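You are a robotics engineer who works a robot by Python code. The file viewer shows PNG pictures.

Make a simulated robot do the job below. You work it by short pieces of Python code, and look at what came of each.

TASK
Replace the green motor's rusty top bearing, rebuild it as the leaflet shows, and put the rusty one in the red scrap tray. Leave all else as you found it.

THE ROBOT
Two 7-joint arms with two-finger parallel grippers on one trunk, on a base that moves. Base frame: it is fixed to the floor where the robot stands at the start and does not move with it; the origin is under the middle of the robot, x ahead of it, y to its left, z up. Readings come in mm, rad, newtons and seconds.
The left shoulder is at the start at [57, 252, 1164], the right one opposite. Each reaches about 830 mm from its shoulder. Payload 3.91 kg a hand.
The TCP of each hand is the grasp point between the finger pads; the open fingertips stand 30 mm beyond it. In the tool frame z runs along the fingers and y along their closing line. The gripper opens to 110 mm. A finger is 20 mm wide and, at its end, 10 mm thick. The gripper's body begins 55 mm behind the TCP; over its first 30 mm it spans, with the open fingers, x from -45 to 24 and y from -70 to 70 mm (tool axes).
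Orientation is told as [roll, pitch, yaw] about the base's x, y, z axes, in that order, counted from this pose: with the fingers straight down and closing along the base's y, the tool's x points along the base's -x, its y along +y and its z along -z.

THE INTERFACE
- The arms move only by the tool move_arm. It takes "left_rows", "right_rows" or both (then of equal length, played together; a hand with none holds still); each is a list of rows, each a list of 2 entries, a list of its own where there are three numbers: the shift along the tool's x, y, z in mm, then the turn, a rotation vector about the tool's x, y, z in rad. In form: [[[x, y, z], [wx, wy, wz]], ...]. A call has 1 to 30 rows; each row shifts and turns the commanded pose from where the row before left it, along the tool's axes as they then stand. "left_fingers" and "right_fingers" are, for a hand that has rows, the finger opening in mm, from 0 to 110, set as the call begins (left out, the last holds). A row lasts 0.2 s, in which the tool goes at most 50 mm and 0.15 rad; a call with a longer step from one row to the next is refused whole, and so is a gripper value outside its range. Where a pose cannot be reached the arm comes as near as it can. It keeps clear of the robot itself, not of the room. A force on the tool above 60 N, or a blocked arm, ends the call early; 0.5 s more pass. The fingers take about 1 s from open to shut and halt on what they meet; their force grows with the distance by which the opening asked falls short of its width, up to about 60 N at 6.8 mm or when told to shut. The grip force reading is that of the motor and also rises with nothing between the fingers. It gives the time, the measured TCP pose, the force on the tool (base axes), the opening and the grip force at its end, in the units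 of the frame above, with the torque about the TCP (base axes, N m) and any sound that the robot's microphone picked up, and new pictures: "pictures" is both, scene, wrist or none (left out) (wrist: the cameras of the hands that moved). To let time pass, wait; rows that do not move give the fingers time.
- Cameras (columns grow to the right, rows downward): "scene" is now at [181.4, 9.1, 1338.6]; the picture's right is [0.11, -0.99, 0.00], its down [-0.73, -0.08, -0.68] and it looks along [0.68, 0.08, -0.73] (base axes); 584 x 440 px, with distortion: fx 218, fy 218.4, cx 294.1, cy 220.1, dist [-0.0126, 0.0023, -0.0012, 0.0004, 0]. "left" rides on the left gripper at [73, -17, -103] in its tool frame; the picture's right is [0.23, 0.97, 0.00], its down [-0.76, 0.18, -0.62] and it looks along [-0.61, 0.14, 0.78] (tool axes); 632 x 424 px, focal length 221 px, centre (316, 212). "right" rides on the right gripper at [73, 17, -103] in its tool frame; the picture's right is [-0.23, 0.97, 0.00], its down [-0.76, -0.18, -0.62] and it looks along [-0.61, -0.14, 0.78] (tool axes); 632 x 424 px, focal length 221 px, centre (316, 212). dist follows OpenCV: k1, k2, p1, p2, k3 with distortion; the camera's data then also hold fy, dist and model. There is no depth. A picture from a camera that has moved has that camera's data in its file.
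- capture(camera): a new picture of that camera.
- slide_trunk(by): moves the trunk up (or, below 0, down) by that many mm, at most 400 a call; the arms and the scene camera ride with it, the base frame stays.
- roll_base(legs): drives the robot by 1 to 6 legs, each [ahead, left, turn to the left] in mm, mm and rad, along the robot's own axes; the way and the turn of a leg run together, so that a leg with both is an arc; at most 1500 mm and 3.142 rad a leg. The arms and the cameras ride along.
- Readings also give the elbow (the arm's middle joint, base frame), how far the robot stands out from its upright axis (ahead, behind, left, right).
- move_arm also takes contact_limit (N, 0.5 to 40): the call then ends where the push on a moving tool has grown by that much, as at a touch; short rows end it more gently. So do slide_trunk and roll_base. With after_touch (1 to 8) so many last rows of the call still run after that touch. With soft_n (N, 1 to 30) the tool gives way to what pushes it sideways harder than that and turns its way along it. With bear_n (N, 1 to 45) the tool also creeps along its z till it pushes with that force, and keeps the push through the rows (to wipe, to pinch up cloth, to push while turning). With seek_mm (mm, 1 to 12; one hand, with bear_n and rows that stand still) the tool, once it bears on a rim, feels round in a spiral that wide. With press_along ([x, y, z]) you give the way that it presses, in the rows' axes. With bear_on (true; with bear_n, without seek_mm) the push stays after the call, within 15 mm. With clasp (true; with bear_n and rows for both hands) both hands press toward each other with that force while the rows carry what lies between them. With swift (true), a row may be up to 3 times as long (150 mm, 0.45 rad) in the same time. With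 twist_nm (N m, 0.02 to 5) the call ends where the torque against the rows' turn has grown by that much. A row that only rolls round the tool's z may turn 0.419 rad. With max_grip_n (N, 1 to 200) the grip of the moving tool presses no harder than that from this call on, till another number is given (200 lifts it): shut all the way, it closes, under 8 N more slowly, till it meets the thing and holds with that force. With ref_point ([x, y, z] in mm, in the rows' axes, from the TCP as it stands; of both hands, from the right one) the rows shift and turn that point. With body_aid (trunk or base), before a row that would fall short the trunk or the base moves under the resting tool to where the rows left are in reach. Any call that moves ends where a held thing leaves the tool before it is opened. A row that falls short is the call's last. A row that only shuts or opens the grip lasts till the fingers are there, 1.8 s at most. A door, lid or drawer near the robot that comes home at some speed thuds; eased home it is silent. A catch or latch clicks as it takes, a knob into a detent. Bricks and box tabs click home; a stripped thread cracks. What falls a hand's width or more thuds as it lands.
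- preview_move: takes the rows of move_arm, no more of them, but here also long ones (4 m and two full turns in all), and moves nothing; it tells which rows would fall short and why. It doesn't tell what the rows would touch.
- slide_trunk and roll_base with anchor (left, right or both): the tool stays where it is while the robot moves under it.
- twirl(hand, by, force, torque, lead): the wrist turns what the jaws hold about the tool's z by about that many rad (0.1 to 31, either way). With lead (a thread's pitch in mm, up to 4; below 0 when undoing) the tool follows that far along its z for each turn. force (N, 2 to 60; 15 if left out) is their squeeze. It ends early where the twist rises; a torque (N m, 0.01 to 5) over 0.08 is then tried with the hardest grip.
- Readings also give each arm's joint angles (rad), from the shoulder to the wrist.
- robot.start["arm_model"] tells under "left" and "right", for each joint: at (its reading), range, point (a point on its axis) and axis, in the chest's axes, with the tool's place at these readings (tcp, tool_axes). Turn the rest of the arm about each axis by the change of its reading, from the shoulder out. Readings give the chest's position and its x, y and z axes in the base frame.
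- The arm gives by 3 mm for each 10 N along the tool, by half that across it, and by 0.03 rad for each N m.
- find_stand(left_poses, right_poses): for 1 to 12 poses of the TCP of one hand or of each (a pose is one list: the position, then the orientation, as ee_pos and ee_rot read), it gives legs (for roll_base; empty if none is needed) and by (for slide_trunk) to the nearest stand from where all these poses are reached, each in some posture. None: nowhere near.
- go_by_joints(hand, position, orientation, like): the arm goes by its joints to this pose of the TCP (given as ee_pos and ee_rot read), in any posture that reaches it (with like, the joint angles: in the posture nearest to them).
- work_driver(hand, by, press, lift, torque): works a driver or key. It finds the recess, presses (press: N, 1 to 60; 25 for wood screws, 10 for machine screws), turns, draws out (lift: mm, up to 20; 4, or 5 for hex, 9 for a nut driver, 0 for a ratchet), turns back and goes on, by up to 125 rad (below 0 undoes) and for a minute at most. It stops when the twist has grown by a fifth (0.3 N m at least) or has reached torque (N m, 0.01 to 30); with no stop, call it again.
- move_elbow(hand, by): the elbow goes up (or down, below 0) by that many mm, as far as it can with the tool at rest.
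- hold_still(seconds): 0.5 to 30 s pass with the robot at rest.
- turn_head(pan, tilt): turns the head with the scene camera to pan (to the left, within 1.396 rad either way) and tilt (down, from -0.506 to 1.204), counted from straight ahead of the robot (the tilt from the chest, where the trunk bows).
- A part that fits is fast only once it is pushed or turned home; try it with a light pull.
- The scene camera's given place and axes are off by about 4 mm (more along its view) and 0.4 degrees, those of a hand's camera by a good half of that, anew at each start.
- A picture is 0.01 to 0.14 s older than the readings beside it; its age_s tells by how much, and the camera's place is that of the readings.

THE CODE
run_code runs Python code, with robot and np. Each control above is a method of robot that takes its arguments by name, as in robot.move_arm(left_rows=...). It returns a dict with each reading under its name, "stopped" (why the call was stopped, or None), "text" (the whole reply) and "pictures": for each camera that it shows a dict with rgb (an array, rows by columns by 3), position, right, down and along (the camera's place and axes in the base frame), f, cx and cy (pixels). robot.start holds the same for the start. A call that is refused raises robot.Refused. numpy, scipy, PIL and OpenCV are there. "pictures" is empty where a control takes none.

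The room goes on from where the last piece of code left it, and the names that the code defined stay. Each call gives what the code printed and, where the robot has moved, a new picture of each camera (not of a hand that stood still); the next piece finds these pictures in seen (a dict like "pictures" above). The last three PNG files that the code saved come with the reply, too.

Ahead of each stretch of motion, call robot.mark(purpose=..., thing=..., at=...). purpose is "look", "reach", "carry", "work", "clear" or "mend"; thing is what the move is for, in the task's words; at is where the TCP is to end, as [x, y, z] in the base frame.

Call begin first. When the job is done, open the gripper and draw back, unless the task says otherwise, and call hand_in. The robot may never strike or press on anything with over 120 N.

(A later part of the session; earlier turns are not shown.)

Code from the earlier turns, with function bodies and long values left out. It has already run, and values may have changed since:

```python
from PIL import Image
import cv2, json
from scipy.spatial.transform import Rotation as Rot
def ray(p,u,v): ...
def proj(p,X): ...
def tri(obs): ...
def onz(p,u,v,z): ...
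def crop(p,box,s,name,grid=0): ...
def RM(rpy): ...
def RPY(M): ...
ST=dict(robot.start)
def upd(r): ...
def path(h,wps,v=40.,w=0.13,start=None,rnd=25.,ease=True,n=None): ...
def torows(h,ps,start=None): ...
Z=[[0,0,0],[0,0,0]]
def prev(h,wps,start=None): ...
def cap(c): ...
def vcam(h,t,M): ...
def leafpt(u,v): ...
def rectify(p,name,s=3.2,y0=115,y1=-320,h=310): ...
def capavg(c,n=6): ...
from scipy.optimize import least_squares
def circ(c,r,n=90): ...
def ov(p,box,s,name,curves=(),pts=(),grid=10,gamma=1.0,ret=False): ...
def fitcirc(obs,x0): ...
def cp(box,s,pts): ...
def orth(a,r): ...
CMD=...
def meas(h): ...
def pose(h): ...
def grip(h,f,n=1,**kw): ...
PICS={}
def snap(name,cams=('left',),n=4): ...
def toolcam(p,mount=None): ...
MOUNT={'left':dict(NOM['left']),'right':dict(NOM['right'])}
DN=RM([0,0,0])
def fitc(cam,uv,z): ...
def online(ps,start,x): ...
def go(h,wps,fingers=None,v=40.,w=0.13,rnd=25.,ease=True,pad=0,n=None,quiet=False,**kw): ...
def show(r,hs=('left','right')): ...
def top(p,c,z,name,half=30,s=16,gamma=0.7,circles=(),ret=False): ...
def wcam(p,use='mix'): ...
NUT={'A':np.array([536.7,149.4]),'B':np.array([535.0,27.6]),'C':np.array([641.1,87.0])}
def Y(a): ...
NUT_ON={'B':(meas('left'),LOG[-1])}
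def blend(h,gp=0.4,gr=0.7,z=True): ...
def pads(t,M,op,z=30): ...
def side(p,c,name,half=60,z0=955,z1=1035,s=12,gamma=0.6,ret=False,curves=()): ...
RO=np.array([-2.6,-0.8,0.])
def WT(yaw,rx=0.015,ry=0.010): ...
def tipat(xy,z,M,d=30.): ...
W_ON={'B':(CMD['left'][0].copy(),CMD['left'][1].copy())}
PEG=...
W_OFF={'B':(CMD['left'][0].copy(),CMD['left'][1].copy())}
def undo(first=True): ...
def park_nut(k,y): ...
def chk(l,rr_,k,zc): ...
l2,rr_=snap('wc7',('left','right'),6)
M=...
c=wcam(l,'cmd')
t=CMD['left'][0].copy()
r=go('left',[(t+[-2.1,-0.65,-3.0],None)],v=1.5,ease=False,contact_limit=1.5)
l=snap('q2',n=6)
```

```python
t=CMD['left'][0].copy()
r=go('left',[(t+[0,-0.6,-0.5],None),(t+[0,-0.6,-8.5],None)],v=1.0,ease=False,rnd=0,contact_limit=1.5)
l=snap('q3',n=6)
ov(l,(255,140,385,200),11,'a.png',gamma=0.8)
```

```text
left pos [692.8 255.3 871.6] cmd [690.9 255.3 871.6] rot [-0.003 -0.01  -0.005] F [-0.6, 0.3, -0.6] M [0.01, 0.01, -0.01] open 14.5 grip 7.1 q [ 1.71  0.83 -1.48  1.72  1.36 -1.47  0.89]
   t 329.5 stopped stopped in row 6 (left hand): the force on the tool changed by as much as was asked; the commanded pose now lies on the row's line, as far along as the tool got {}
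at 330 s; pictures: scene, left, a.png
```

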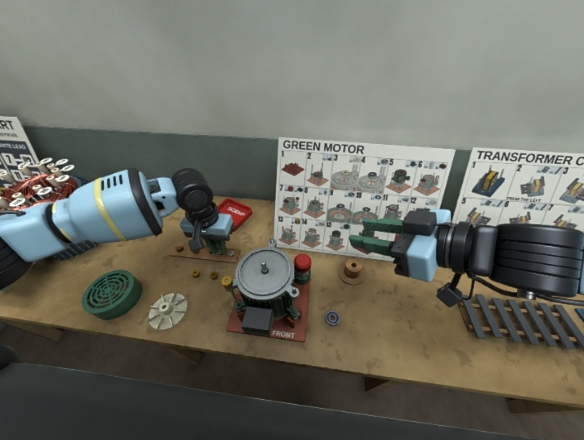

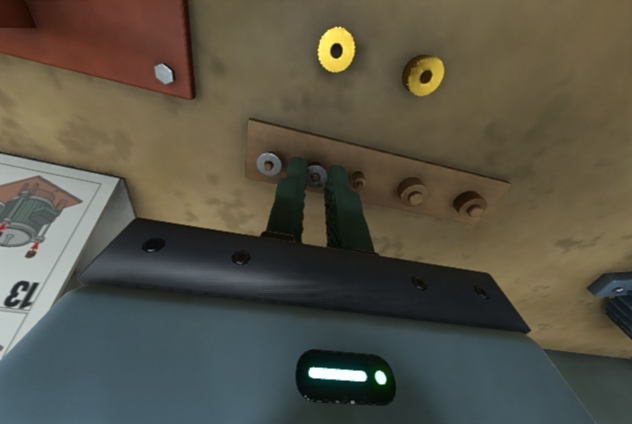

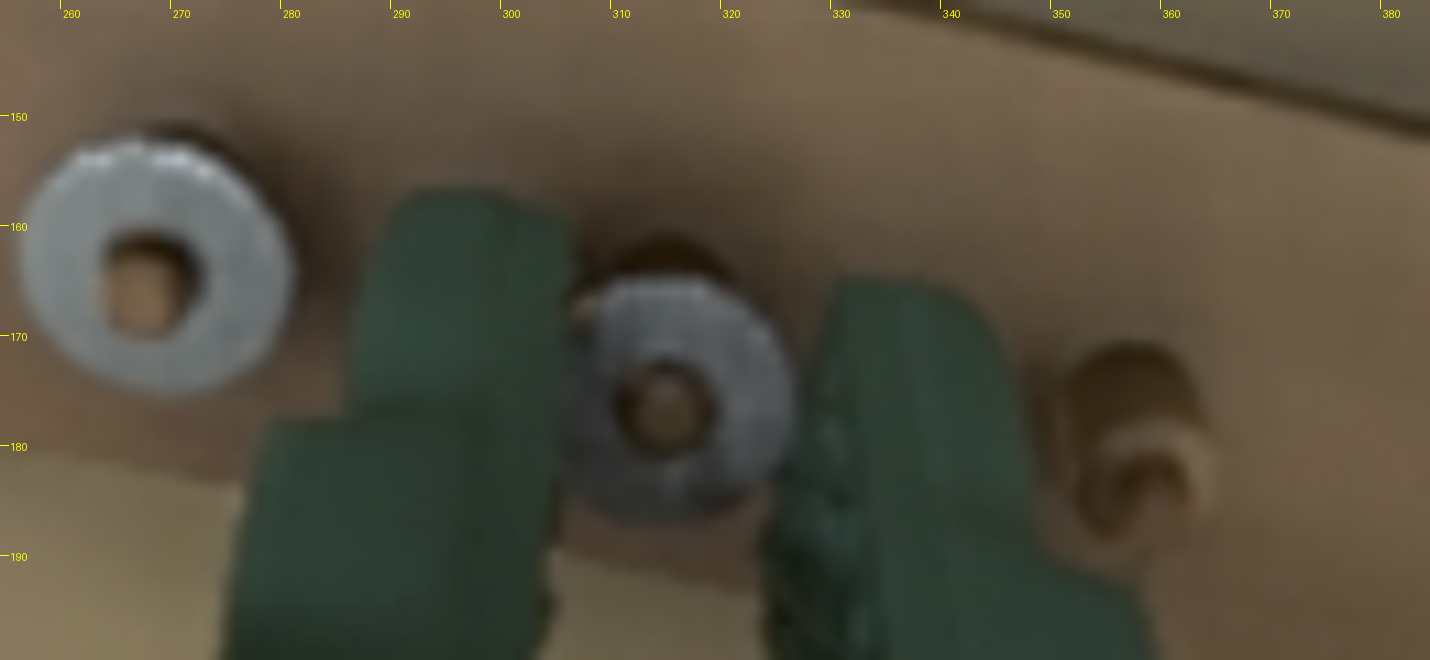

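```python
def hp(rgb,s1=0.8,s2=4):
    g=np.log(rgb.astype(np.float32).mean(2)+8);return cv2.GaussianBlur(g,(0,0),s1)-cv2.GaussianBlur(g,(0,0),s2)
def handmask():
    m=np.zeros((424,632),np.uint8)
    cv2.fillPoly(m,[np.array([(0,424),(0,330),(60,260),(125,208),(252,222),(280,148),(352,155),(385,245),(490,258),(540,330),(632,400),(632,424)])],1);return m==0
def align(pa,pb,z,poly,ca=None,cb=None,rot=False,mask=None,x0=None):
    """shift of camera b (world) that makes picture b agree with picture a on the plane z, in polygon poly of a"""
    ca=ca or wcam(pa,'meas');cb=cb or wcam(pb,'meas');hm=handmask() if mask is None else mask
    m=np.zeros((424,632),np.uint8);cv2.fillPoly(m,[np.array(poly)],1);m=(m>0)&hm
    v,u=np.nonzero(m);d=ca['along']+((u-316)/221.4)[:,None]*ca['right']+((v-212)/221.4)[:,None]*ca['down']
    X=ca['position']+d*((z-ca['position'][2])/d[:,2])[:,None]
    from scipy.ndimage import map_coordinates as mc
    x=np.zeros(6 if rot else 3) if x0 is None else np.array(x0,float)
    for s1 in (2.5,0.9):
        A=hp(pa['rgb'],s1,3*s1+2)[v,u];B=hp(pb['rgb'],s1,3*s1+2)
        def cam(x):
            c=dict(cb);c['position']=cb['position']+x[:3]
            if rot:
                Q=Rot.from_rotvec(x[3:]/200).as_matrix()
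                for k in('right','down','along'):c[k]=Q@cb[k]
            return c
        uv=proj(cam(x),X);ok=(uv[:,0]>3)&(uv[:,0]<628)&(uv[:,1]>3)&(uv[:,1]<420);ok[ok]&=hm[uv[ok,1].astype(int),uv[ok,0].astype(int)]
        def res(x):
            uv=proj(cam(x),X[ok]);return mc(B,[uv[:,1],uv[:,0]],order=1,mode='nearest')-A[ok]
        x=least_squares(res,x,loss='soft_l1',f_scale=0.02,diff_step=None,x_scale=1.0,jac=lambda x:np.stack([(res(x+e*0.1)-res(x-e*0.1))/0.2 for e in np.eye(len(x))],1)).x
    return x,cam(x)
poly=[(235,105),(530,165),(500,240),(235,190)]
for a,b in [('q1_l','q2_l'),('q2_l','q3_l'),('p2_l','p3_l'),('p3_l','p4_l'),('p4_l','p5_l'),('p5_l','q3_l')]:
    pa,pb=PICS[a],PICS[b]
    pl=poly if a[0]=='q' else [(285,115),(560,180),(530,245),(285,195)]
    x,c=align(pa,pb,831,pl);print(a,b,'moved',pb['meas'][0]+x-pa['meas'][0],'cmd',pb['cmd'][0]-pa['cmd'][0])
```

```text
q1_l q2_l moved [-2.0741 -0.4735 -2.5576] cmd [-2.1  -0.65 -3.  ]
q2_l q3_l moved [-0.2507 -0.7284 -3.2797] cmd [ 0.     -0.6    -1.3988]
p2_l p3_l moved [ 0.2855  0.3099 -2.1037] cmd [ 0.      0.0714 -2.5002]
p3_l p4_l moved [-2.0226 -0.079   0.9939] cmd [-2.3  0.1  0.8]
p4_l p5_l moved [-0.2332  0.2168 -5.5498] cmd [ 0.      0.     -4.4949]
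p5_l q3_l moved [-1.3144 30.6034  4.8869] cmd [-0.42   30.2686  4.3   ]
at 330 s; pictures: none, as the robot has not moved
```

```python
t=CMD['left'][0].copy()
r=go('left',[(t+[0.9,0,-0.3],None),(t+[0.9,0,-6.5],None)],v=0.9,ease=False,rnd=0,contact_limit=2.0)
l=snap('q4',n=6)
x,c=align(PICS['q3_l'],l,831,poly);print('moved',l['meas'][0]+x-PICS['q3_l']['meas'][0])
ov(l,(255,140,385,200),11,'a.png',gamma=0.8)
```

```text
left pos [691.2 257.2 866.9] cmd [691.8 255.3 866.9] rot [-0.003 -0.01  -0.005] F [0.5, 0.8, 0.6] M [0.02, -0.01, 0.02] open 14.5 grip 7.8 q [ 1.7   0.83 -1.48  1.72  1.35 -1.47  0.89]
   t 331.5 stopped stopped in row 7 (left hand): the force on the tool changed by as much as was asked; the commanded pose now lies on the row's line, as far along as the tool got {}
moved [ 0.966   0.3382 -3.7356]
at 331 s; pictures: scene, left, a.png
```

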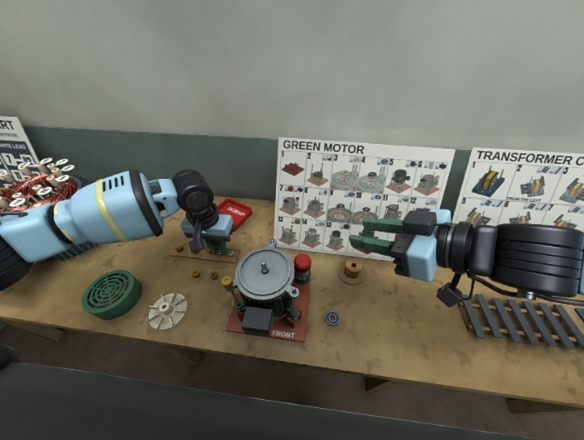

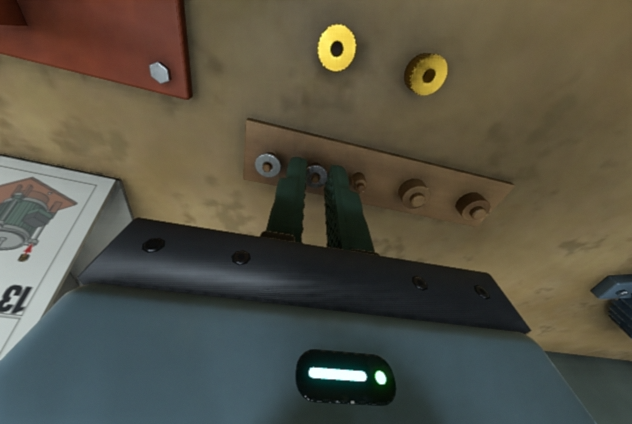

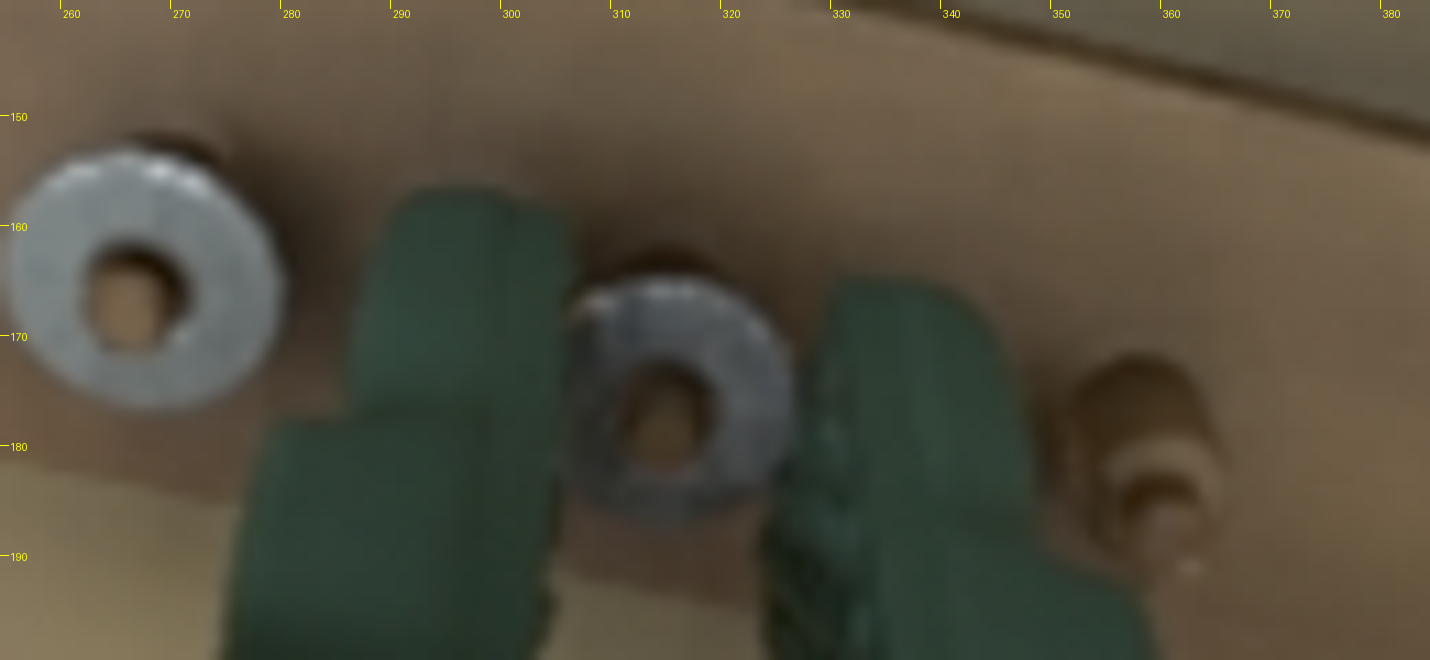

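```python
W_OFF['C']=(CMD['left'][0].copy(),CMD['left'][1].copy())
robot.mark(purpose='clear',thing="rear washer",at=[692,256,895])
r=grip('left',24)
t=CMD['left'][0].copy()
r=go('left',[(t+[0,0,25],None)],v=12,ease=False,quiet=True)
l=snap('q5',n=4)
ov(l,(255,125,385,200),9,'b.png',gamma=0.8)
robot.mark(purpose='reach',thing="front left nut",at=[536.7,149.4,1010])
r=go('left',[((680,256,985),None),((600,205,1058),DN),((*NUT['A'],1055),DN),((*NUT['A'],1026),None)],v=42,rnd=22,fingers=28)
l,rr_=snap('a10',('left','right'))
t,M=CMD['left']
a=side(rr_,NUT['A']+RO[:2],None,half=22,z0=972,z1=1010,s=20,ret=True,curves=pads(t+RO,M,ST['left_opening']))
b=ov(toolcam(l),(285,138,345,201),12.07,None,gamma=0.7,ret=True,curves=[circ((0,0,38),9,36)],pts=[(0,0,38)])
def hs(ims,name='a.png'):
    ims=[np.array(i) for i in ims];n=min(len(i) for i in ims);Image.fromarray(np.hstack([i[:n] for i in ims])).save(name)
hs([a,b])
```

```text
left pos [693.2 256.5 865.9] cmd [691.8 255.3 866.9] rot [-0.012 -0.009 -0.004] F [0.3, 0.7, 0.3] M [-0.02, -0.02, 0.0] open 23.6 grip 0.0 q [ 1.7   0.83 -1.48  1.71  1.36 -1.46  0.88]
   t 332.0 stopped None {'left_mean force': [-0.27, 0.1, 0.09], 'right_mean force': [0.15, -0.31, -0.28]}
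left pos [ 536.9  148.9 1024.9] cmd [ 536.7  149.4 1026. ] rot [-0.006 -0.001 -0.003] F [-0.1, 0.9, -0.6] M [-0.03, 0.01, 0.01] open 28.5 grip 0.1 q [ 1.96  0.73 -1.34  2.29  1.69 -1.74  1.57]
   t 335.4 stopped None {}
at 335 s; pictures: scene, left, b.png, a.png
```

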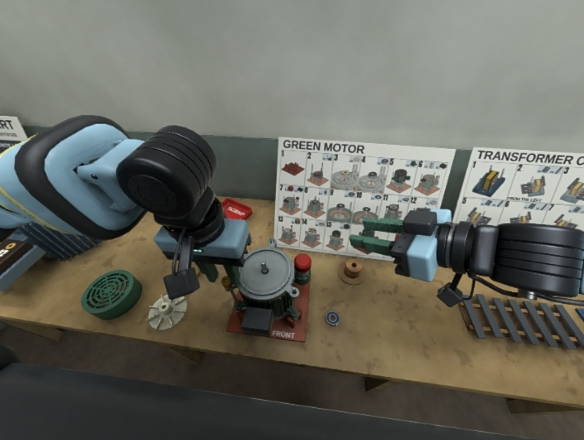

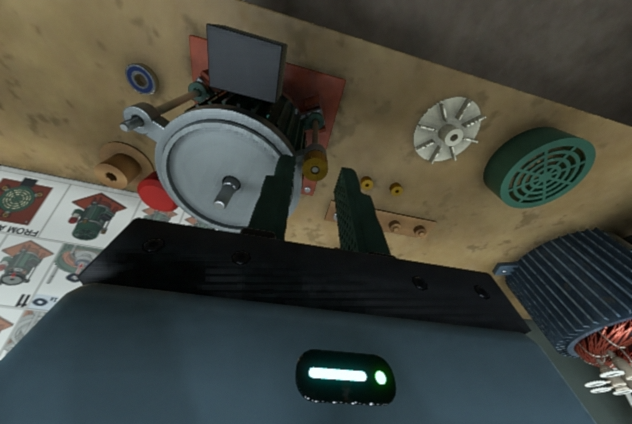

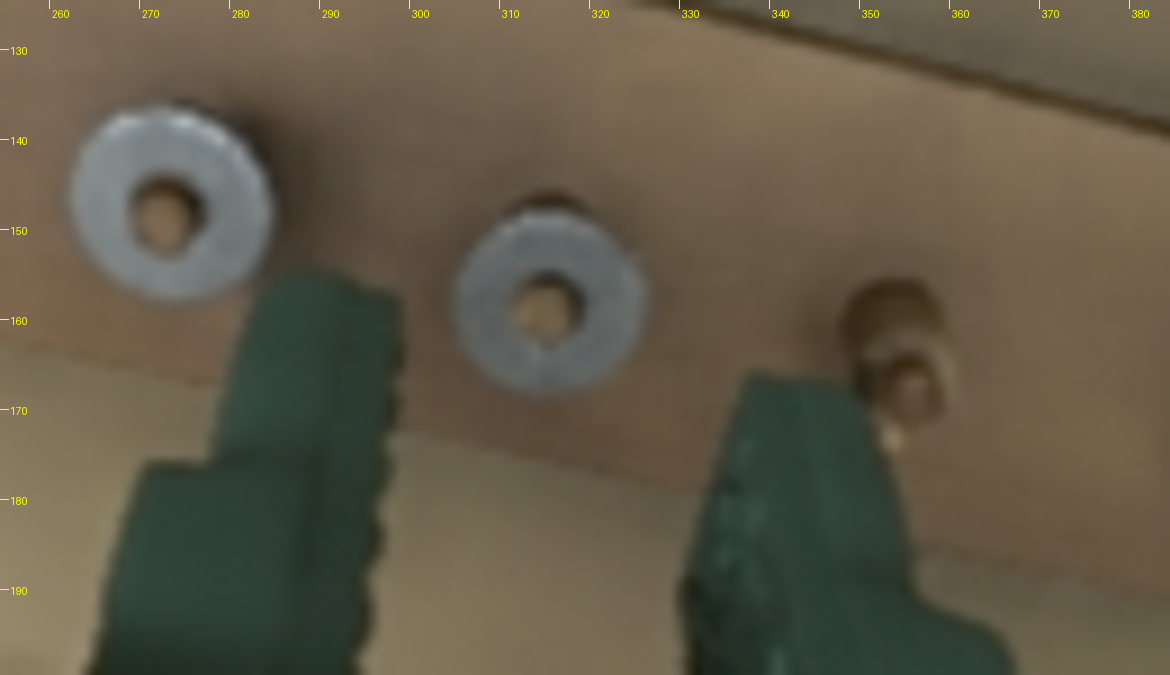

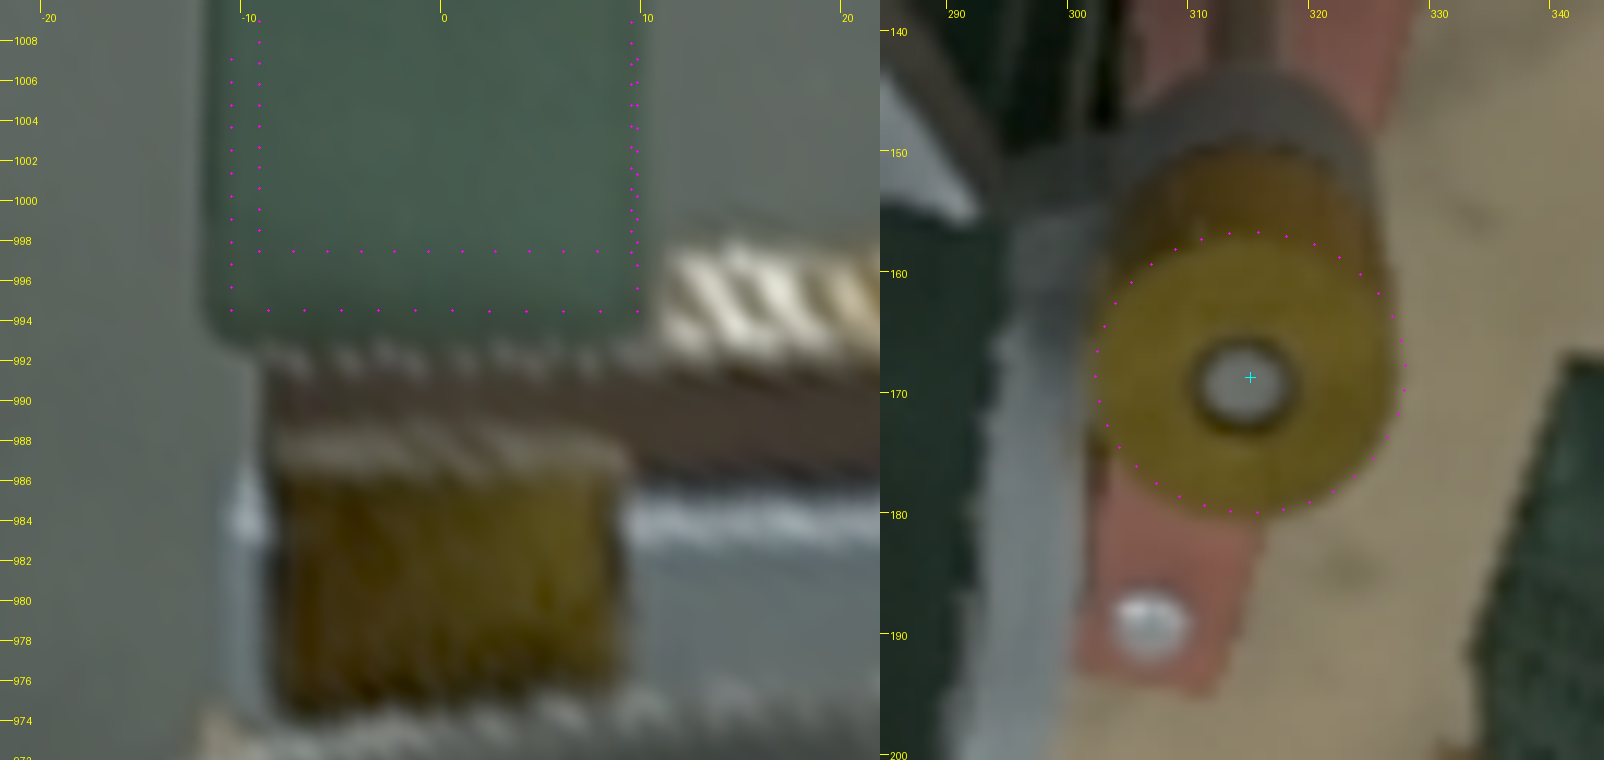

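```python
r=go('left',[((537.4,149.1,1011),None)],v=8,contact_limit=5)
robot.mark(purpose='work',thing="front left nut",at=[537,149,1020])
r=undo()
snap('a11',('left','right'))
```

```text
left pos [ 537.4  151.2 1011.2] cmd [ 537.4  149.1 1011. ] rot [-0.006 -0.001 -0.003] F [0.2, 0.4, -0.6] M [-0.01, 0.01, 0.0] open 28.5 grip 0.1 q [ 1.93  0.74 -1.36  2.3   1.65 -1.72  1.56]
   t 336.5 stopped None {}
left pos [ 537.   148.7 1013.5] cmd [ 537.   148.7 1013.5] rot [ 0.01  -0.009  1.062] F [-0.1, -0.1, -0.8] M [0.02, -0.02, 0.02] open 28.2 grip 0.0 q [ 1.66  0.64 -1.05  2.29  1.57 -1.99  2.65]
   t 401.8 stopped None {'left_mean force': [0.07, 0.2, 0.02], 'right_mean force': [0.06, 0.27, -0.02], 'fingers rolled': -16.755, 'strokes': 6}
at 402 s; pictures: scene, left
```

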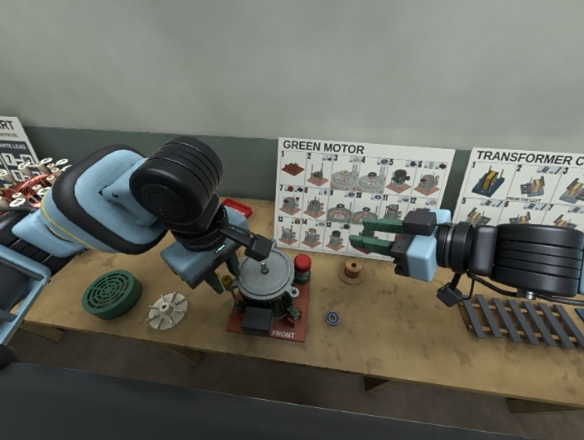

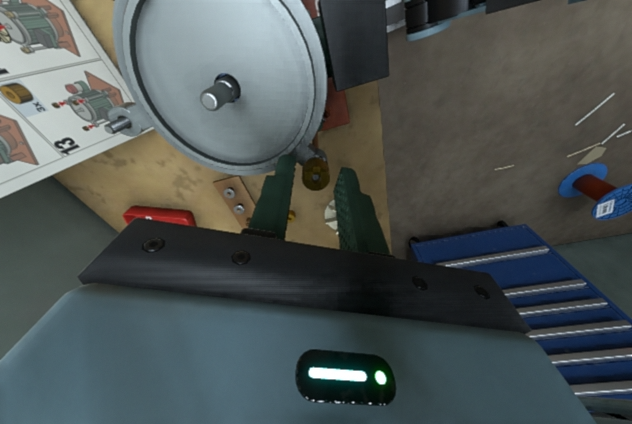

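```python
if not r['stopped']: r=undo(False)
l,rr_=snap('a12',('left','right'))
a=side(rr_,NUT['A']+RO[:2],None,half=22,z0=972,z1=1010,s=20,ret=True)
b=ov(toolcam(l),(285,138,345,201),12.07,None,gamma=0.7,ret=True)
hs([a,b])
```

```text
left pos [ 536.5  148.9 1020.6] cmd [ 536.5  148.9 1020.6] rot [ 0.01  -0.005  1.071] F [-0.2, -0.7, 1.0] M [-0.01, 0.0, -0.02] open 17.1 grip 17.5 q [ 1.73  0.66 -1.11  2.29  1.61 -1.94  2.66]
   t 442.2 stopped it has come off its thread and is still held {'fingers rolled': -9.425, 'strokes': 4}
at 442 s; pictures: scene, left, a.png
```

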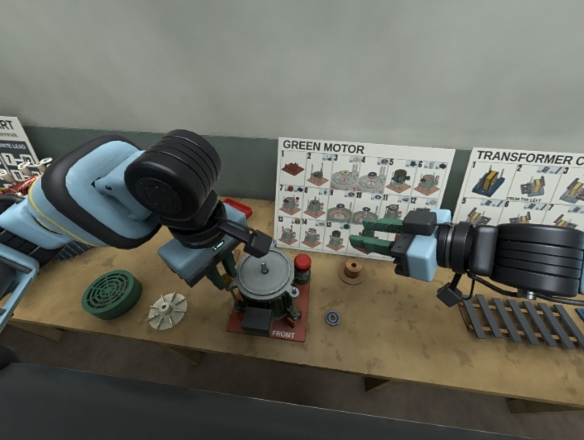

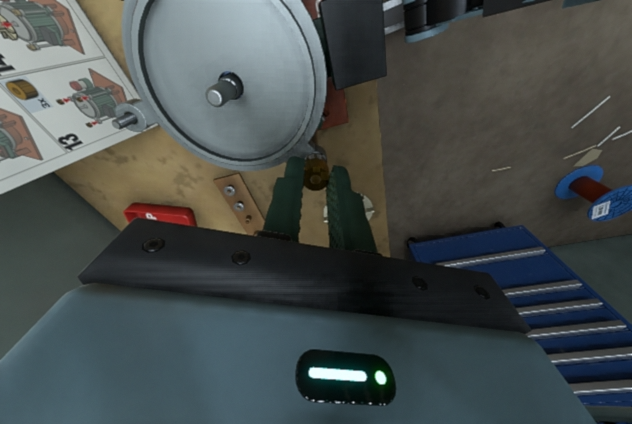

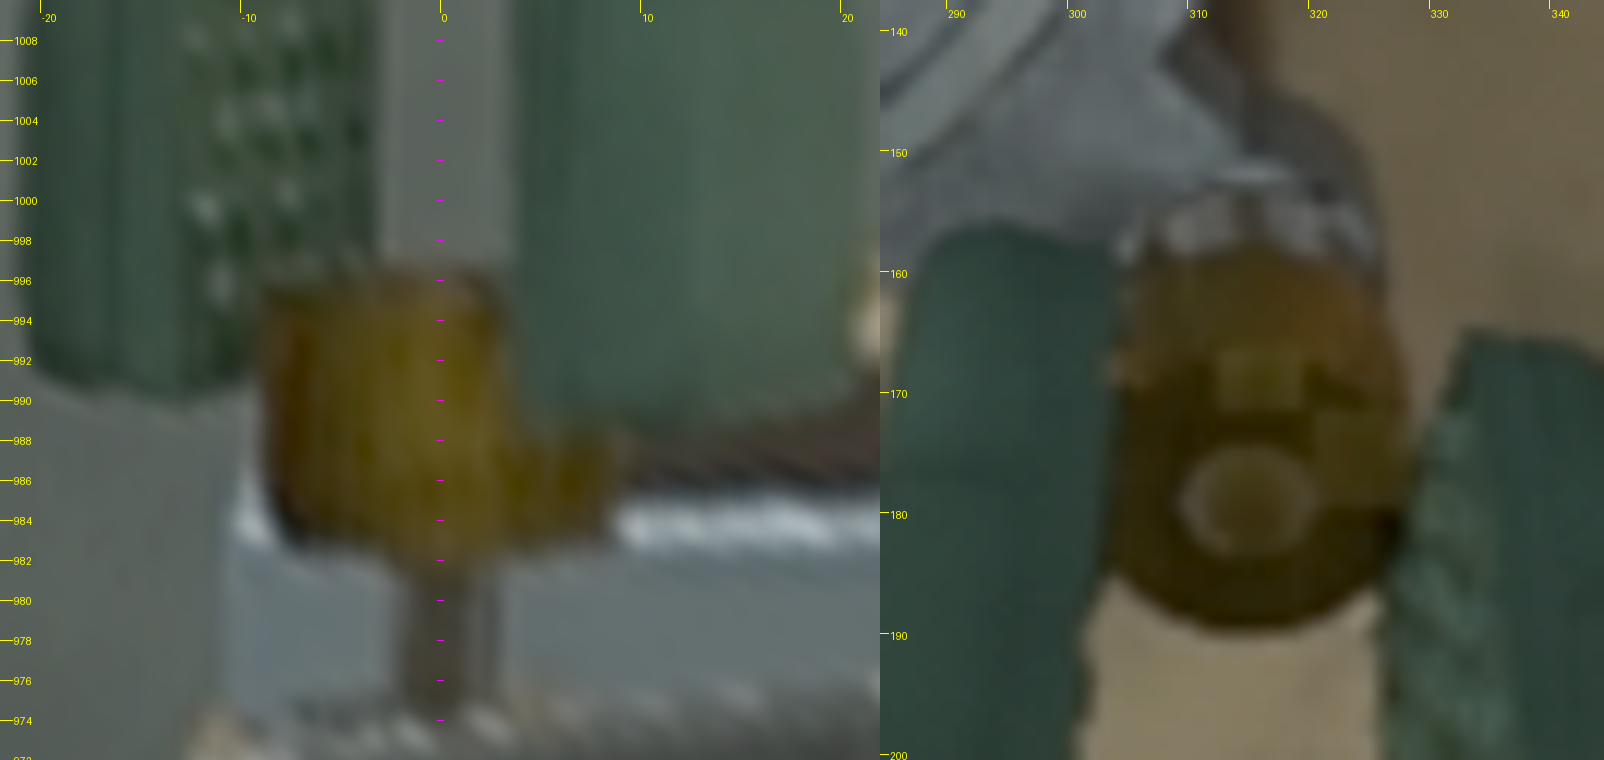

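```python
NUT_ON['A']=(meas('left'),None)
CMD['left']=(CMD['left'][0],RM([0.006,-0.003,1.07]))
r=park_nut('A',350)
robot.mark(purpose='clear',thing="front left nut",at=[624,350,890])
r=grip('left',25)
NUT['A']=np.array([537.0,149.2])
robot.mark(purpose='reach',thing="front left washer",at=[537,149,1004])
M=WT(-0.63,-0.008,0.004)
t=CMD['left'][0].copy()
r=go('left',[(t+[0,0,30],None)],v=15,ease=False,quiet=True)
r=go('left',[((620,345,970),None),((570,235,1055),None),(tipat(NUT['A'],1022,M),M),(tipat(NUT['A'],992,M),M)],v=42,rnd=22,fingers=21.5)
blend('left',0.4,0.3)
r=go('left',[(tipat(NUT['A'],978,M),M)],v=6)
l,rr_=snap('wa0',('left','right'),6)
chk(l,rr_,'A',33)
```

```text
left pos [622.6 350.5 864. ] cmd [624. 350. 862.] rot [0.005 0.001 0.003] F [0.0, 0.1, -0.6] M [0.01, 0.03, -0.05] open 17.3 grip 8.8 q [ 1.6   1.16 -1.43  1.94  1.34 -1.43  0.8 ]
   t 446.8 stopped None {}
left pos [623.3 351.8 856.6] cmd [623.3 350.2 856.6] rot [0.005 0.001 0.003] F [0.0, -0.1, -0.3] M [0.03, 0.0, 0.0] open 17.3 grip 8.2 q [ 1.59  1.15 -1.44  1.93  1.33 -1.42  0.79]
   t 448.4 stopped stopped in row 6 (left hand): the force on the tool changed by as much as was asked; the commanded pose now lies on the row's line, as far along as the tool got {}
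left pos [623.3 351.8 856.6] cmd [623.3 350.2 856.6] rot [0.005 0.001 0.003] F [-0.2, -0.2, -0.1] M [0.02, 0.0, 0.02] open 25.3 grip 0.1 q [ 1.59  1.15 -1.44  1.93  1.33 -1.42  0.8 ]
   t 449.0 stopped None {'left_mean force': [0.13, -0.34, -0.12], 'right_mean force': [0.32, -0.17, -0.14]}
left pos [ 538.3  147.1 1020.7] cmd [ 537.   148.9 1022. ] rot [ 0.01   0.003 -0.633] F [-0.3, 0.7, -0.2] M [0.03, -0.02, 0.04] open 21.6 grip 0.1 q [ 1.95  0.72 -1.34  2.29  1.67 -1.75  0.95]
   t 452.8 stopped None {}
left pos [ 537.1  149.3 1008.9] cmd [ 537.   148.9 1008. ] rot [ 0.011  0.006 -0.63 ] F [-0.3, 0.1, 0.9] M [0.02, 0.01, 0.0] open 21.6 grip 0.0 q [ 1.92  0.73 -1.36  2.3   1.64 -1.74  0.94]
   t 454.0 stopped None {}
at 454 s; pictures: scene, left, a.png
```

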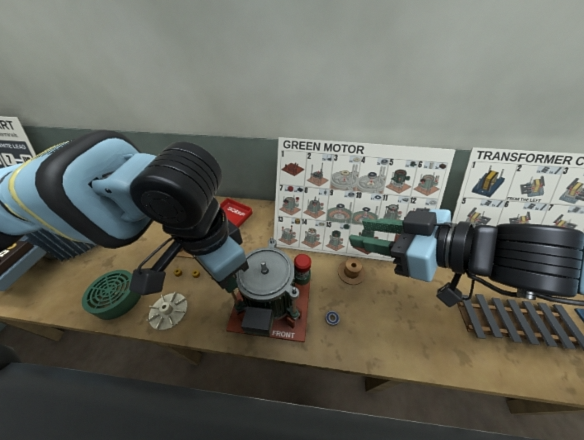

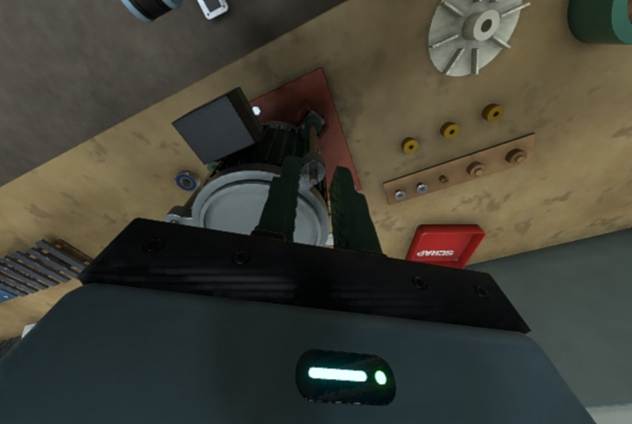

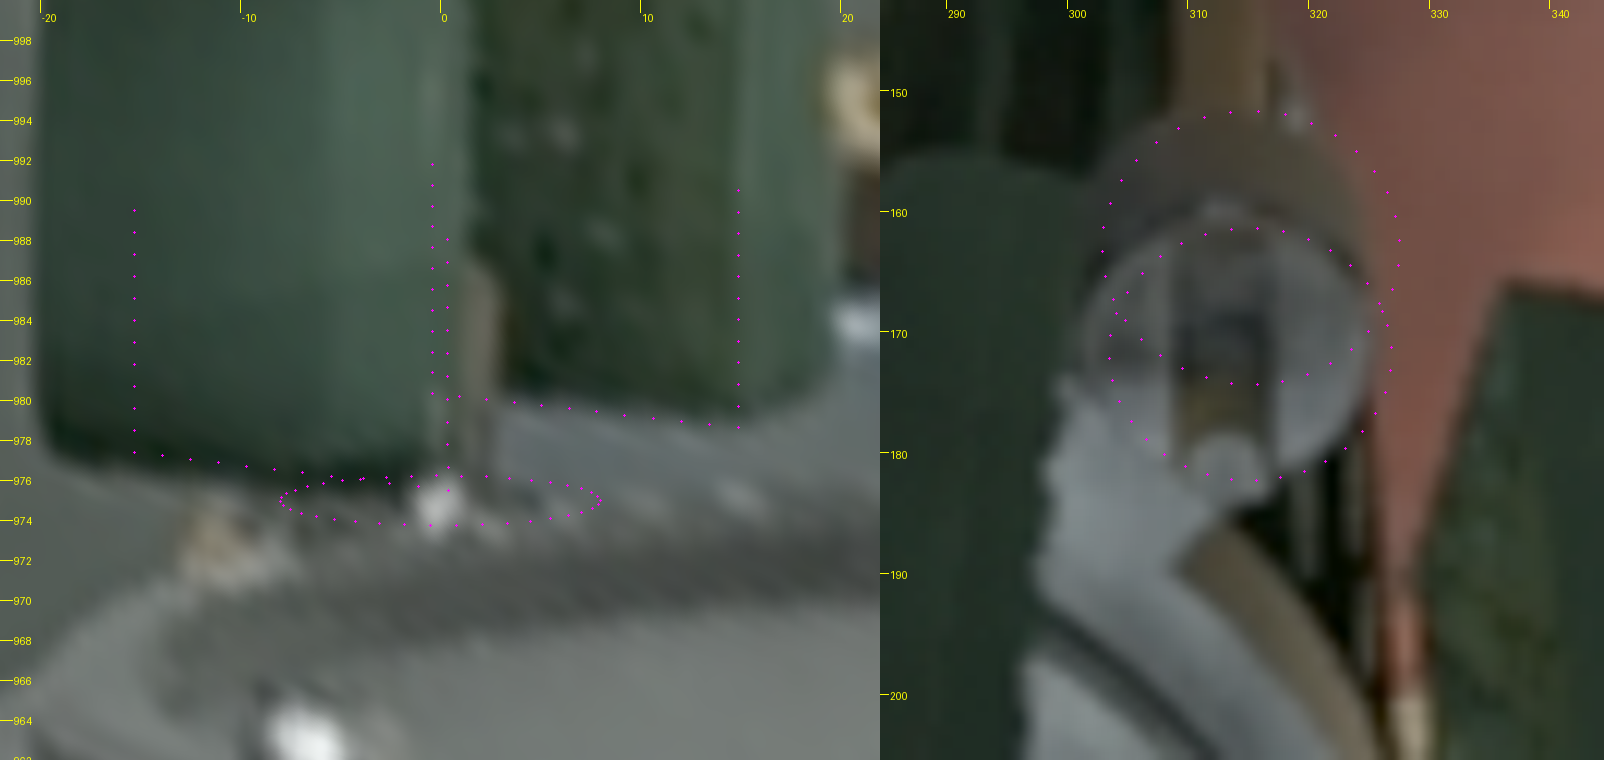

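```python
CMD['left']=(CMD['left'][0]+[0.75,1.0,0],CMD['left'][1])
r=go('left',[(tipat(NUT['A'],974.2,M),M)],v=1.5,ease=False)
keep=CMD['left']
r=upd(robot.move_arm(left_rows=[Z]*5,bear_n=2.5,bear_on=True));show(r,('left',))
l,rr_=snap('wa1',('left','right'),6)
CMD['left']=(np.array([*keep[0][:2],1003.2]),keep[1])
chk(l,rr_,'A',28.3)
```

```text
left pos [ 536.2  148.4 1005. ] cmd [ 537.   148.9 1004.2] rot [ 0.009  0.006 -0.63 ] F [0.2, 0.5, 0.7] M [-0.02, -0.05, 0.0] open 21.6 grip 0.2 q [ 1.92  0.73 -1.37  2.3   1.62 -1.73  0.94]
   t 454.8 stopped None {}
left pos [ 536.   148.3 1005. ] cmd [ 537.   148.9 1004.2] rot [ 0.009  0.004 -0.63 ] F [-0.7, 0.5, 2.0] M [-0.03, -0.03, -0.01] open 21.6 grip 0.0 q [ 1.92  0.73 -1.37  2.3   1.62 -1.73  0.94]
   t 456.0 stopped None {'left_mean force': [0.11, 0.31, 2.21], 'left_still pressing with': 2.5, 'right_mean force': [0.32, -0.04, -0.06]}
at 456 s; pictures: scene, left, a.png
```

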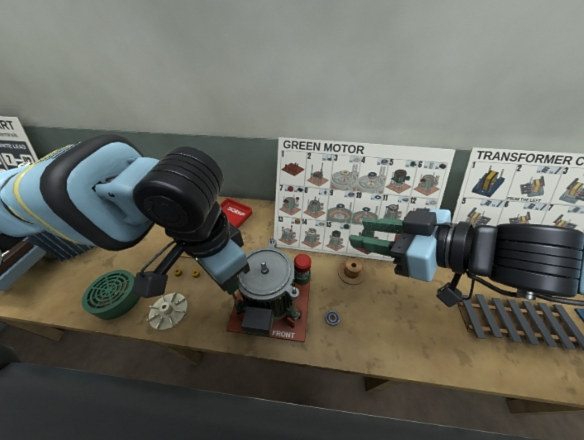

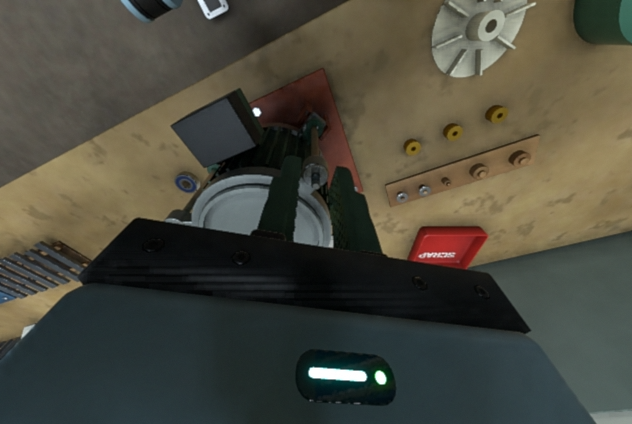

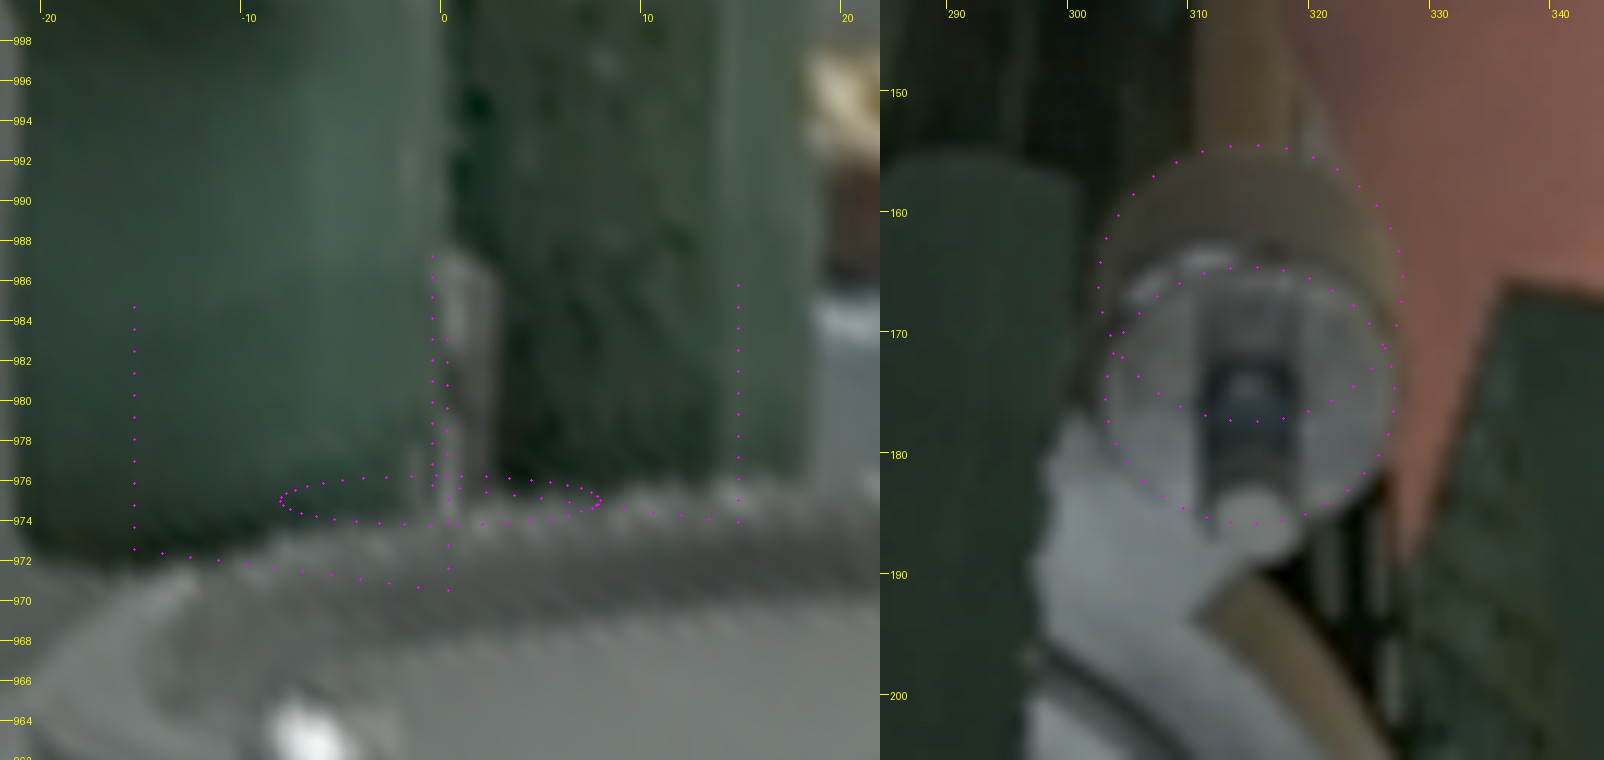

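```python
r=upd(robot.move_arm(left_rows=[Z],left_fingers=0,max_grip_n=7,bear_n=2.5));show(r,('left',))
l=snap('wa2',n=4)
if 13<r['left_opening']<16.5:
    W_ON['A']=(CMD['left'][0].copy(),CMD['left'][1].copy())
    robot.mark(purpose='carry',thing="front left washer",at=[692,288,867])
    t=CMD['left'][0].copy()
    r=go('left',[(t+[0,0,19],None)],v=2.3,ease=False,contact_limit=6)
    if not r['stopped']:
        M=DN
        r=go('left',[(t+[0,0,45],None),((620,245,1040),None),((692.3,287.9,960),M),(tipat(PEG[3],860,M),None),(tipat(PEG[3],847,M),None)],v=36,rnd=22)
l=snap('r1',n=6)
ov(l,(205,130,435,215),6.5,'a.png',gamma=0.8)
```

```text
left pos [ 536.   148.  1004.9] cmd [ 537.   148.9 1003.2] rot [ 0.003  0.002 -0.632] F [0.8, 0.3, 3.6] M [-0.04, -0.01, -0.01] open 14.5 grip 7.1 q [ 1.91  0.73 -1.36  2.3   1.62 -1.73  0.94]
   t 457.4 stopped None {}
left pos [ 535.3  147.5 1022.5] cmd [ 537.   148.9 1022.2] rot [ 0.003  0.004 -0.632] F [-0.1, -0.1, 0.8] M [0.0, 0.0, 0.04] open 14.5 grip 7.0 q [ 1.94  0.72 -1.33  2.29  1.68 -1.75  0.95]
   t 459.5 stopped None {}
left pos [690.2 288.5 875.4] cmd [692.2 287.9 877. ] rot [ 0.006  0.002 -0.001] F [-0.2, -0.8, 0.4] M [-0.01, -0.01, 0.01] open 14.5 grip 7.2 q [ 1.69  0.89 -1.44  1.72  1.36 -1.5   0.83]
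   t 462.6 stopped None {}
at 463 s; pictures: scene, left, a.png
```

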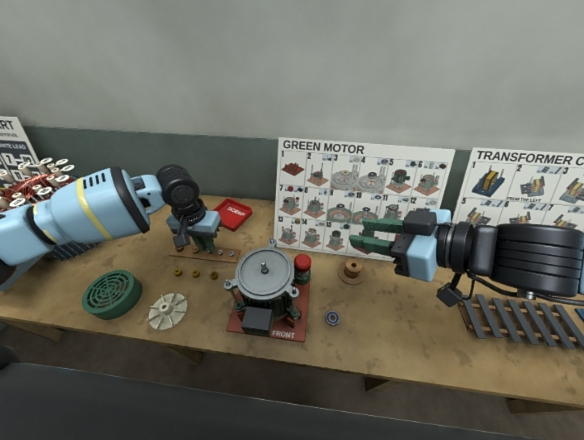

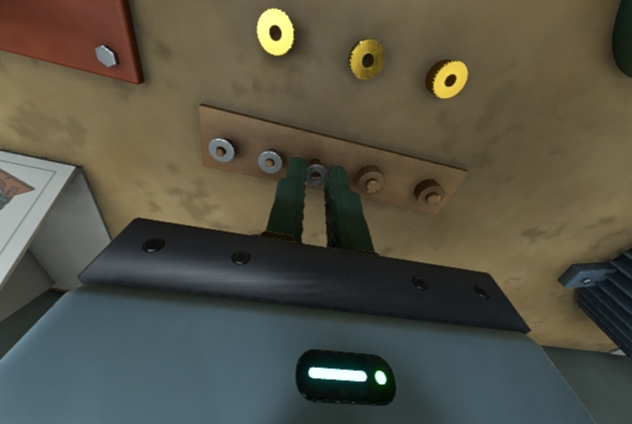

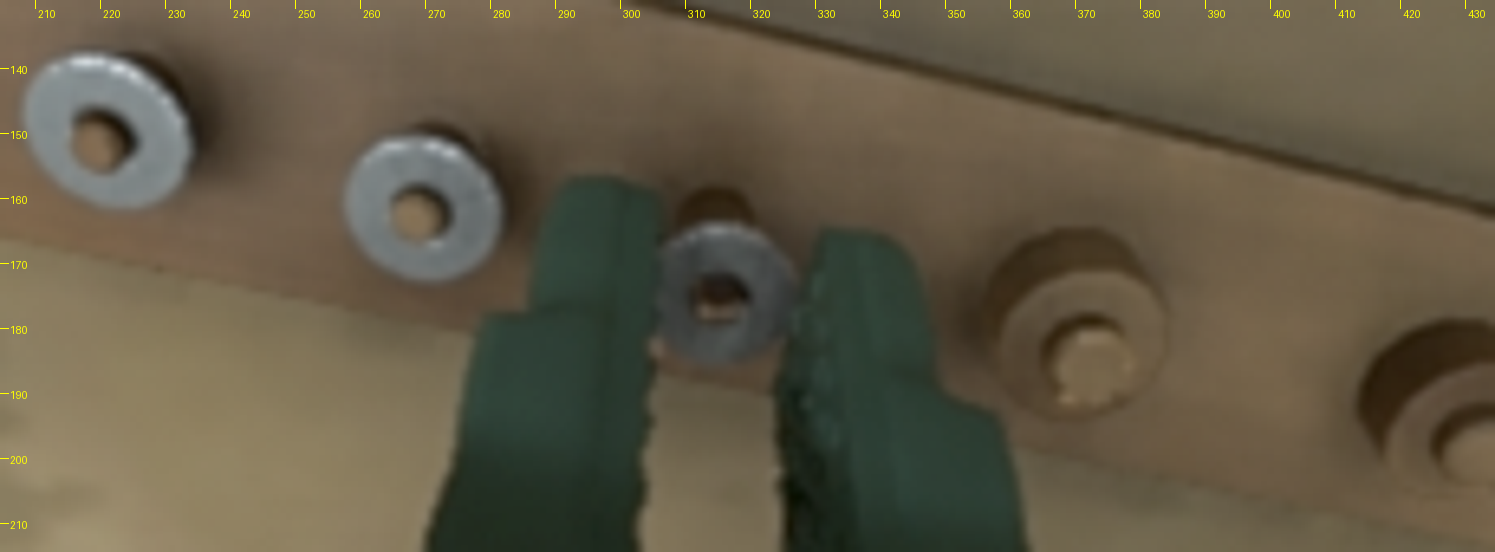

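```python
def stripoly(c,z=831):
    return proj(c,[(660,195,z),(660,410,z),(722,410,z),(722,195,z)]).round().astype(np.int32)
REF=PICS['q4_l'];cref=wcam(REF,'meas');CAMS={'q4_l':cref}
def reloc(k,ref='q4_l',z=828):
    p=PICS[k];x,c=align(PICS[ref],p,z,stripoly(CAMS[ref],z),ca=CAMS[ref]);CAMS[k]=c;return p['meas'][0]+x
for k in ('p5_l','p4_l','p1_l','q1_l','q2_l','q5_l','r1_l'): print(k,reloc(k),PICS[k]['meas'][0],PICS[k]['cmd'][0])
P1=tri([(CAMS['r1_l'],219.5,152),(CAMS['q2_l'],266.5,163.5),(CAMS['q4_l'],265.8,167.8),(CAMS['p5_l'],314.3,178.3),(CAMS['q5_l'],272.3,148.8)])
P2=tri([(CAMS['r1_l'],268.5,162.7),(CAMS['q4_l'],314.8,178.8),(CAMS['p4_l'],359.7,184.5),(CAMS['p5_l'],360.2,188.8),(CAMS['p1_l'],359,170),(CAMS['q5_l'],315,159.5)])
P3=tri([(CAMS['q2_l'],358.8,183.8),(CAMS['q4_l'],360.5,188.2),(CAMS['p1_l'],397.3,178.3),(CAMS['q1_l'],358,179.3)])
print(P1,P2,P3,sep='\n')
c=CAMS['r1_l'];M=l['meas'][1];t=c['position']-M@MOUNT['left']['position']
w=onz(toolcam(l),315,175.2,28.3);print('washer world',t+M@w,w)
```

```text
p5_l [691.6988 226.3883 865.4542] [692.5 225.3 867.3] [691.3    225.0214 867.3   ]
p4_l [691.8338 225.97   871.2927] [691.9 225.  872.4] [691.3    225.0214 871.7949]
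p1_l [692.9878 224.0645 891.4436] [694.8 223.3 891.6] [693.8    222.95   891.9951]
q1_l [692.5531 258.1095 876.7672] [694.1 256.7 876.5] [692.98   256.54   875.9988]
q2_l [690.4399 257.6126 874.2055] [691.9 255.9 872.2] [690.88   255.89   872.9988]
q5_l [691.396  257.7452 894.7279] [692.9 257.1 893.2] [691.78 255.29 891.9 ]
r1_l [690.3427 290.9303 877.1095] [690.2 288.5 875.4] [692.2 287.9 877. ]
(array([693.1583, 224.8334, 837.9804]), [[-1.8, -0.2], [1.2, -0.2], [0.7, -0.2], [-1.2, -0.2], [0.8, 0.7]])
(array([693.5659, 257.9625, 838.2441]), [[-1.1, 0.0], [0.9, -0.6], [-0.3, -0.0], [-0.3, 0.1], [-0.3, 0.4], [1.0, 0.0]])
(array([692.4014, 289.1079, 841.3148]), [[-0.6, -0.6], [0.2, -0.1], [0.2, 1.1], [0.0, -0.5]])
washer world [690.0043 290.9162 848.8095] [ 0.2818 -0.1842 28.3   ]
at 463 s; pictures: none, as the robot has not moved
```

```python
cm=wcam(l,'meas');t=l['meas'][0]
for dz in (33,34,35,36):
    a,b,d=[onz(cm,*uv,t[2]-dz)-t for uv in [(219.5,152),(268.5,162.7),(372.7,186)]];print(dz,a,b,np.linalg.norm(a-b),2*b-a,d)
for k,uv,dz in [('q4_l',[(265.8,167.8),(314.8,178.8),(360.5,188.2)],25.2),('q2_l',[(266.5,163.5),(358.8,183.8)],32.5)]:
    p=PICS[k];cm=wcam(p,'meas');tt=p['meas'][0];print(k,[(onz(cm,*q,tt[2]-dz)-tt).round(2) for q in uv])
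print('washer',l['meas'][1]@w)
```

```text
33 [ -0.5124 -62.853  -33.    ] [ -0.0386 -31.5615 -33.    ] 31.29504351033674 [  0.4352  -0.27   -33.    ] [  1.5136  42.8252 -33.    ]
34 [  0.01   -63.1944 -34.    ] [  0.4873 -31.6717 -34.    ] 31.526269185230067 [  0.9646  -0.1491 -34.    ] [  2.0509  43.2646 -34.    ]
35 [  0.5323 -63.5358 -35.    ] [  1.0131 -31.782  -35.    ] 31.757494860123334 [  1.4939  -0.0281 -35.    ] [  2.5883  43.704  -35.    ]
36 [  1.0547 -63.8772 -36.    ] [  1.539  -31.8922 -36.    ] 31.988720535016657 [  2.0233   0.0929 -36.    ] [  3.1256  44.1434 -36.    ]
q4_l [array([  0.11, -32.3 , -25.2 ]), array([  0.92,  -0.17, -25.2 ]), array([  1.08,  31.63, -25.2 ])]
q2_l [array([  0.99, -33.08, -32.5 ]), array([  2.1,  31.9, -32.5])]
washer [ -0.3384  -0.014  -28.3   ]
at 463 s; pictures: none, as the robot has not moved
```

```python
t=CMD['left'][0].copy()
r=go('left',[(t+[1.6,0.1,-2.5],None),(t+[1.6,0.1,-13],None)],v=1.0,ease=False,rnd=0,contact_limit=2.0)
l=snap('r2',n=6)
x,c=align(PICS['r1_l'],l,831,stripoly(wcam(PICS['r1_l'],'meas')));print('moved',l['meas'][0]+x-PICS['r1_l']['meas'][0])
ov(l,(255,140,385,200),11,'a.png',gamma=0.8)
```

```text
left pos [693.4 286.9 871.3] cmd [693.8 288.  871.3] rot [ 0.006  0.002 -0.001] F [0.0, -0.3, 0.4] M [-0.01, -0.01, -0.01] open 14.5 grip 6.4 q [ 1.68  0.88 -1.44  1.7   1.36 -1.49  0.82]
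   t 465.0 stopped stopped in row 10 (left hand): the force on the tool changed by as much as was asked; the commanded pose now lies on the row's line, as far along as the tool got {}
moved [ 1.5162  0.3563 -6.4806]
at 465 s; pictures: scene, left, a.png
```

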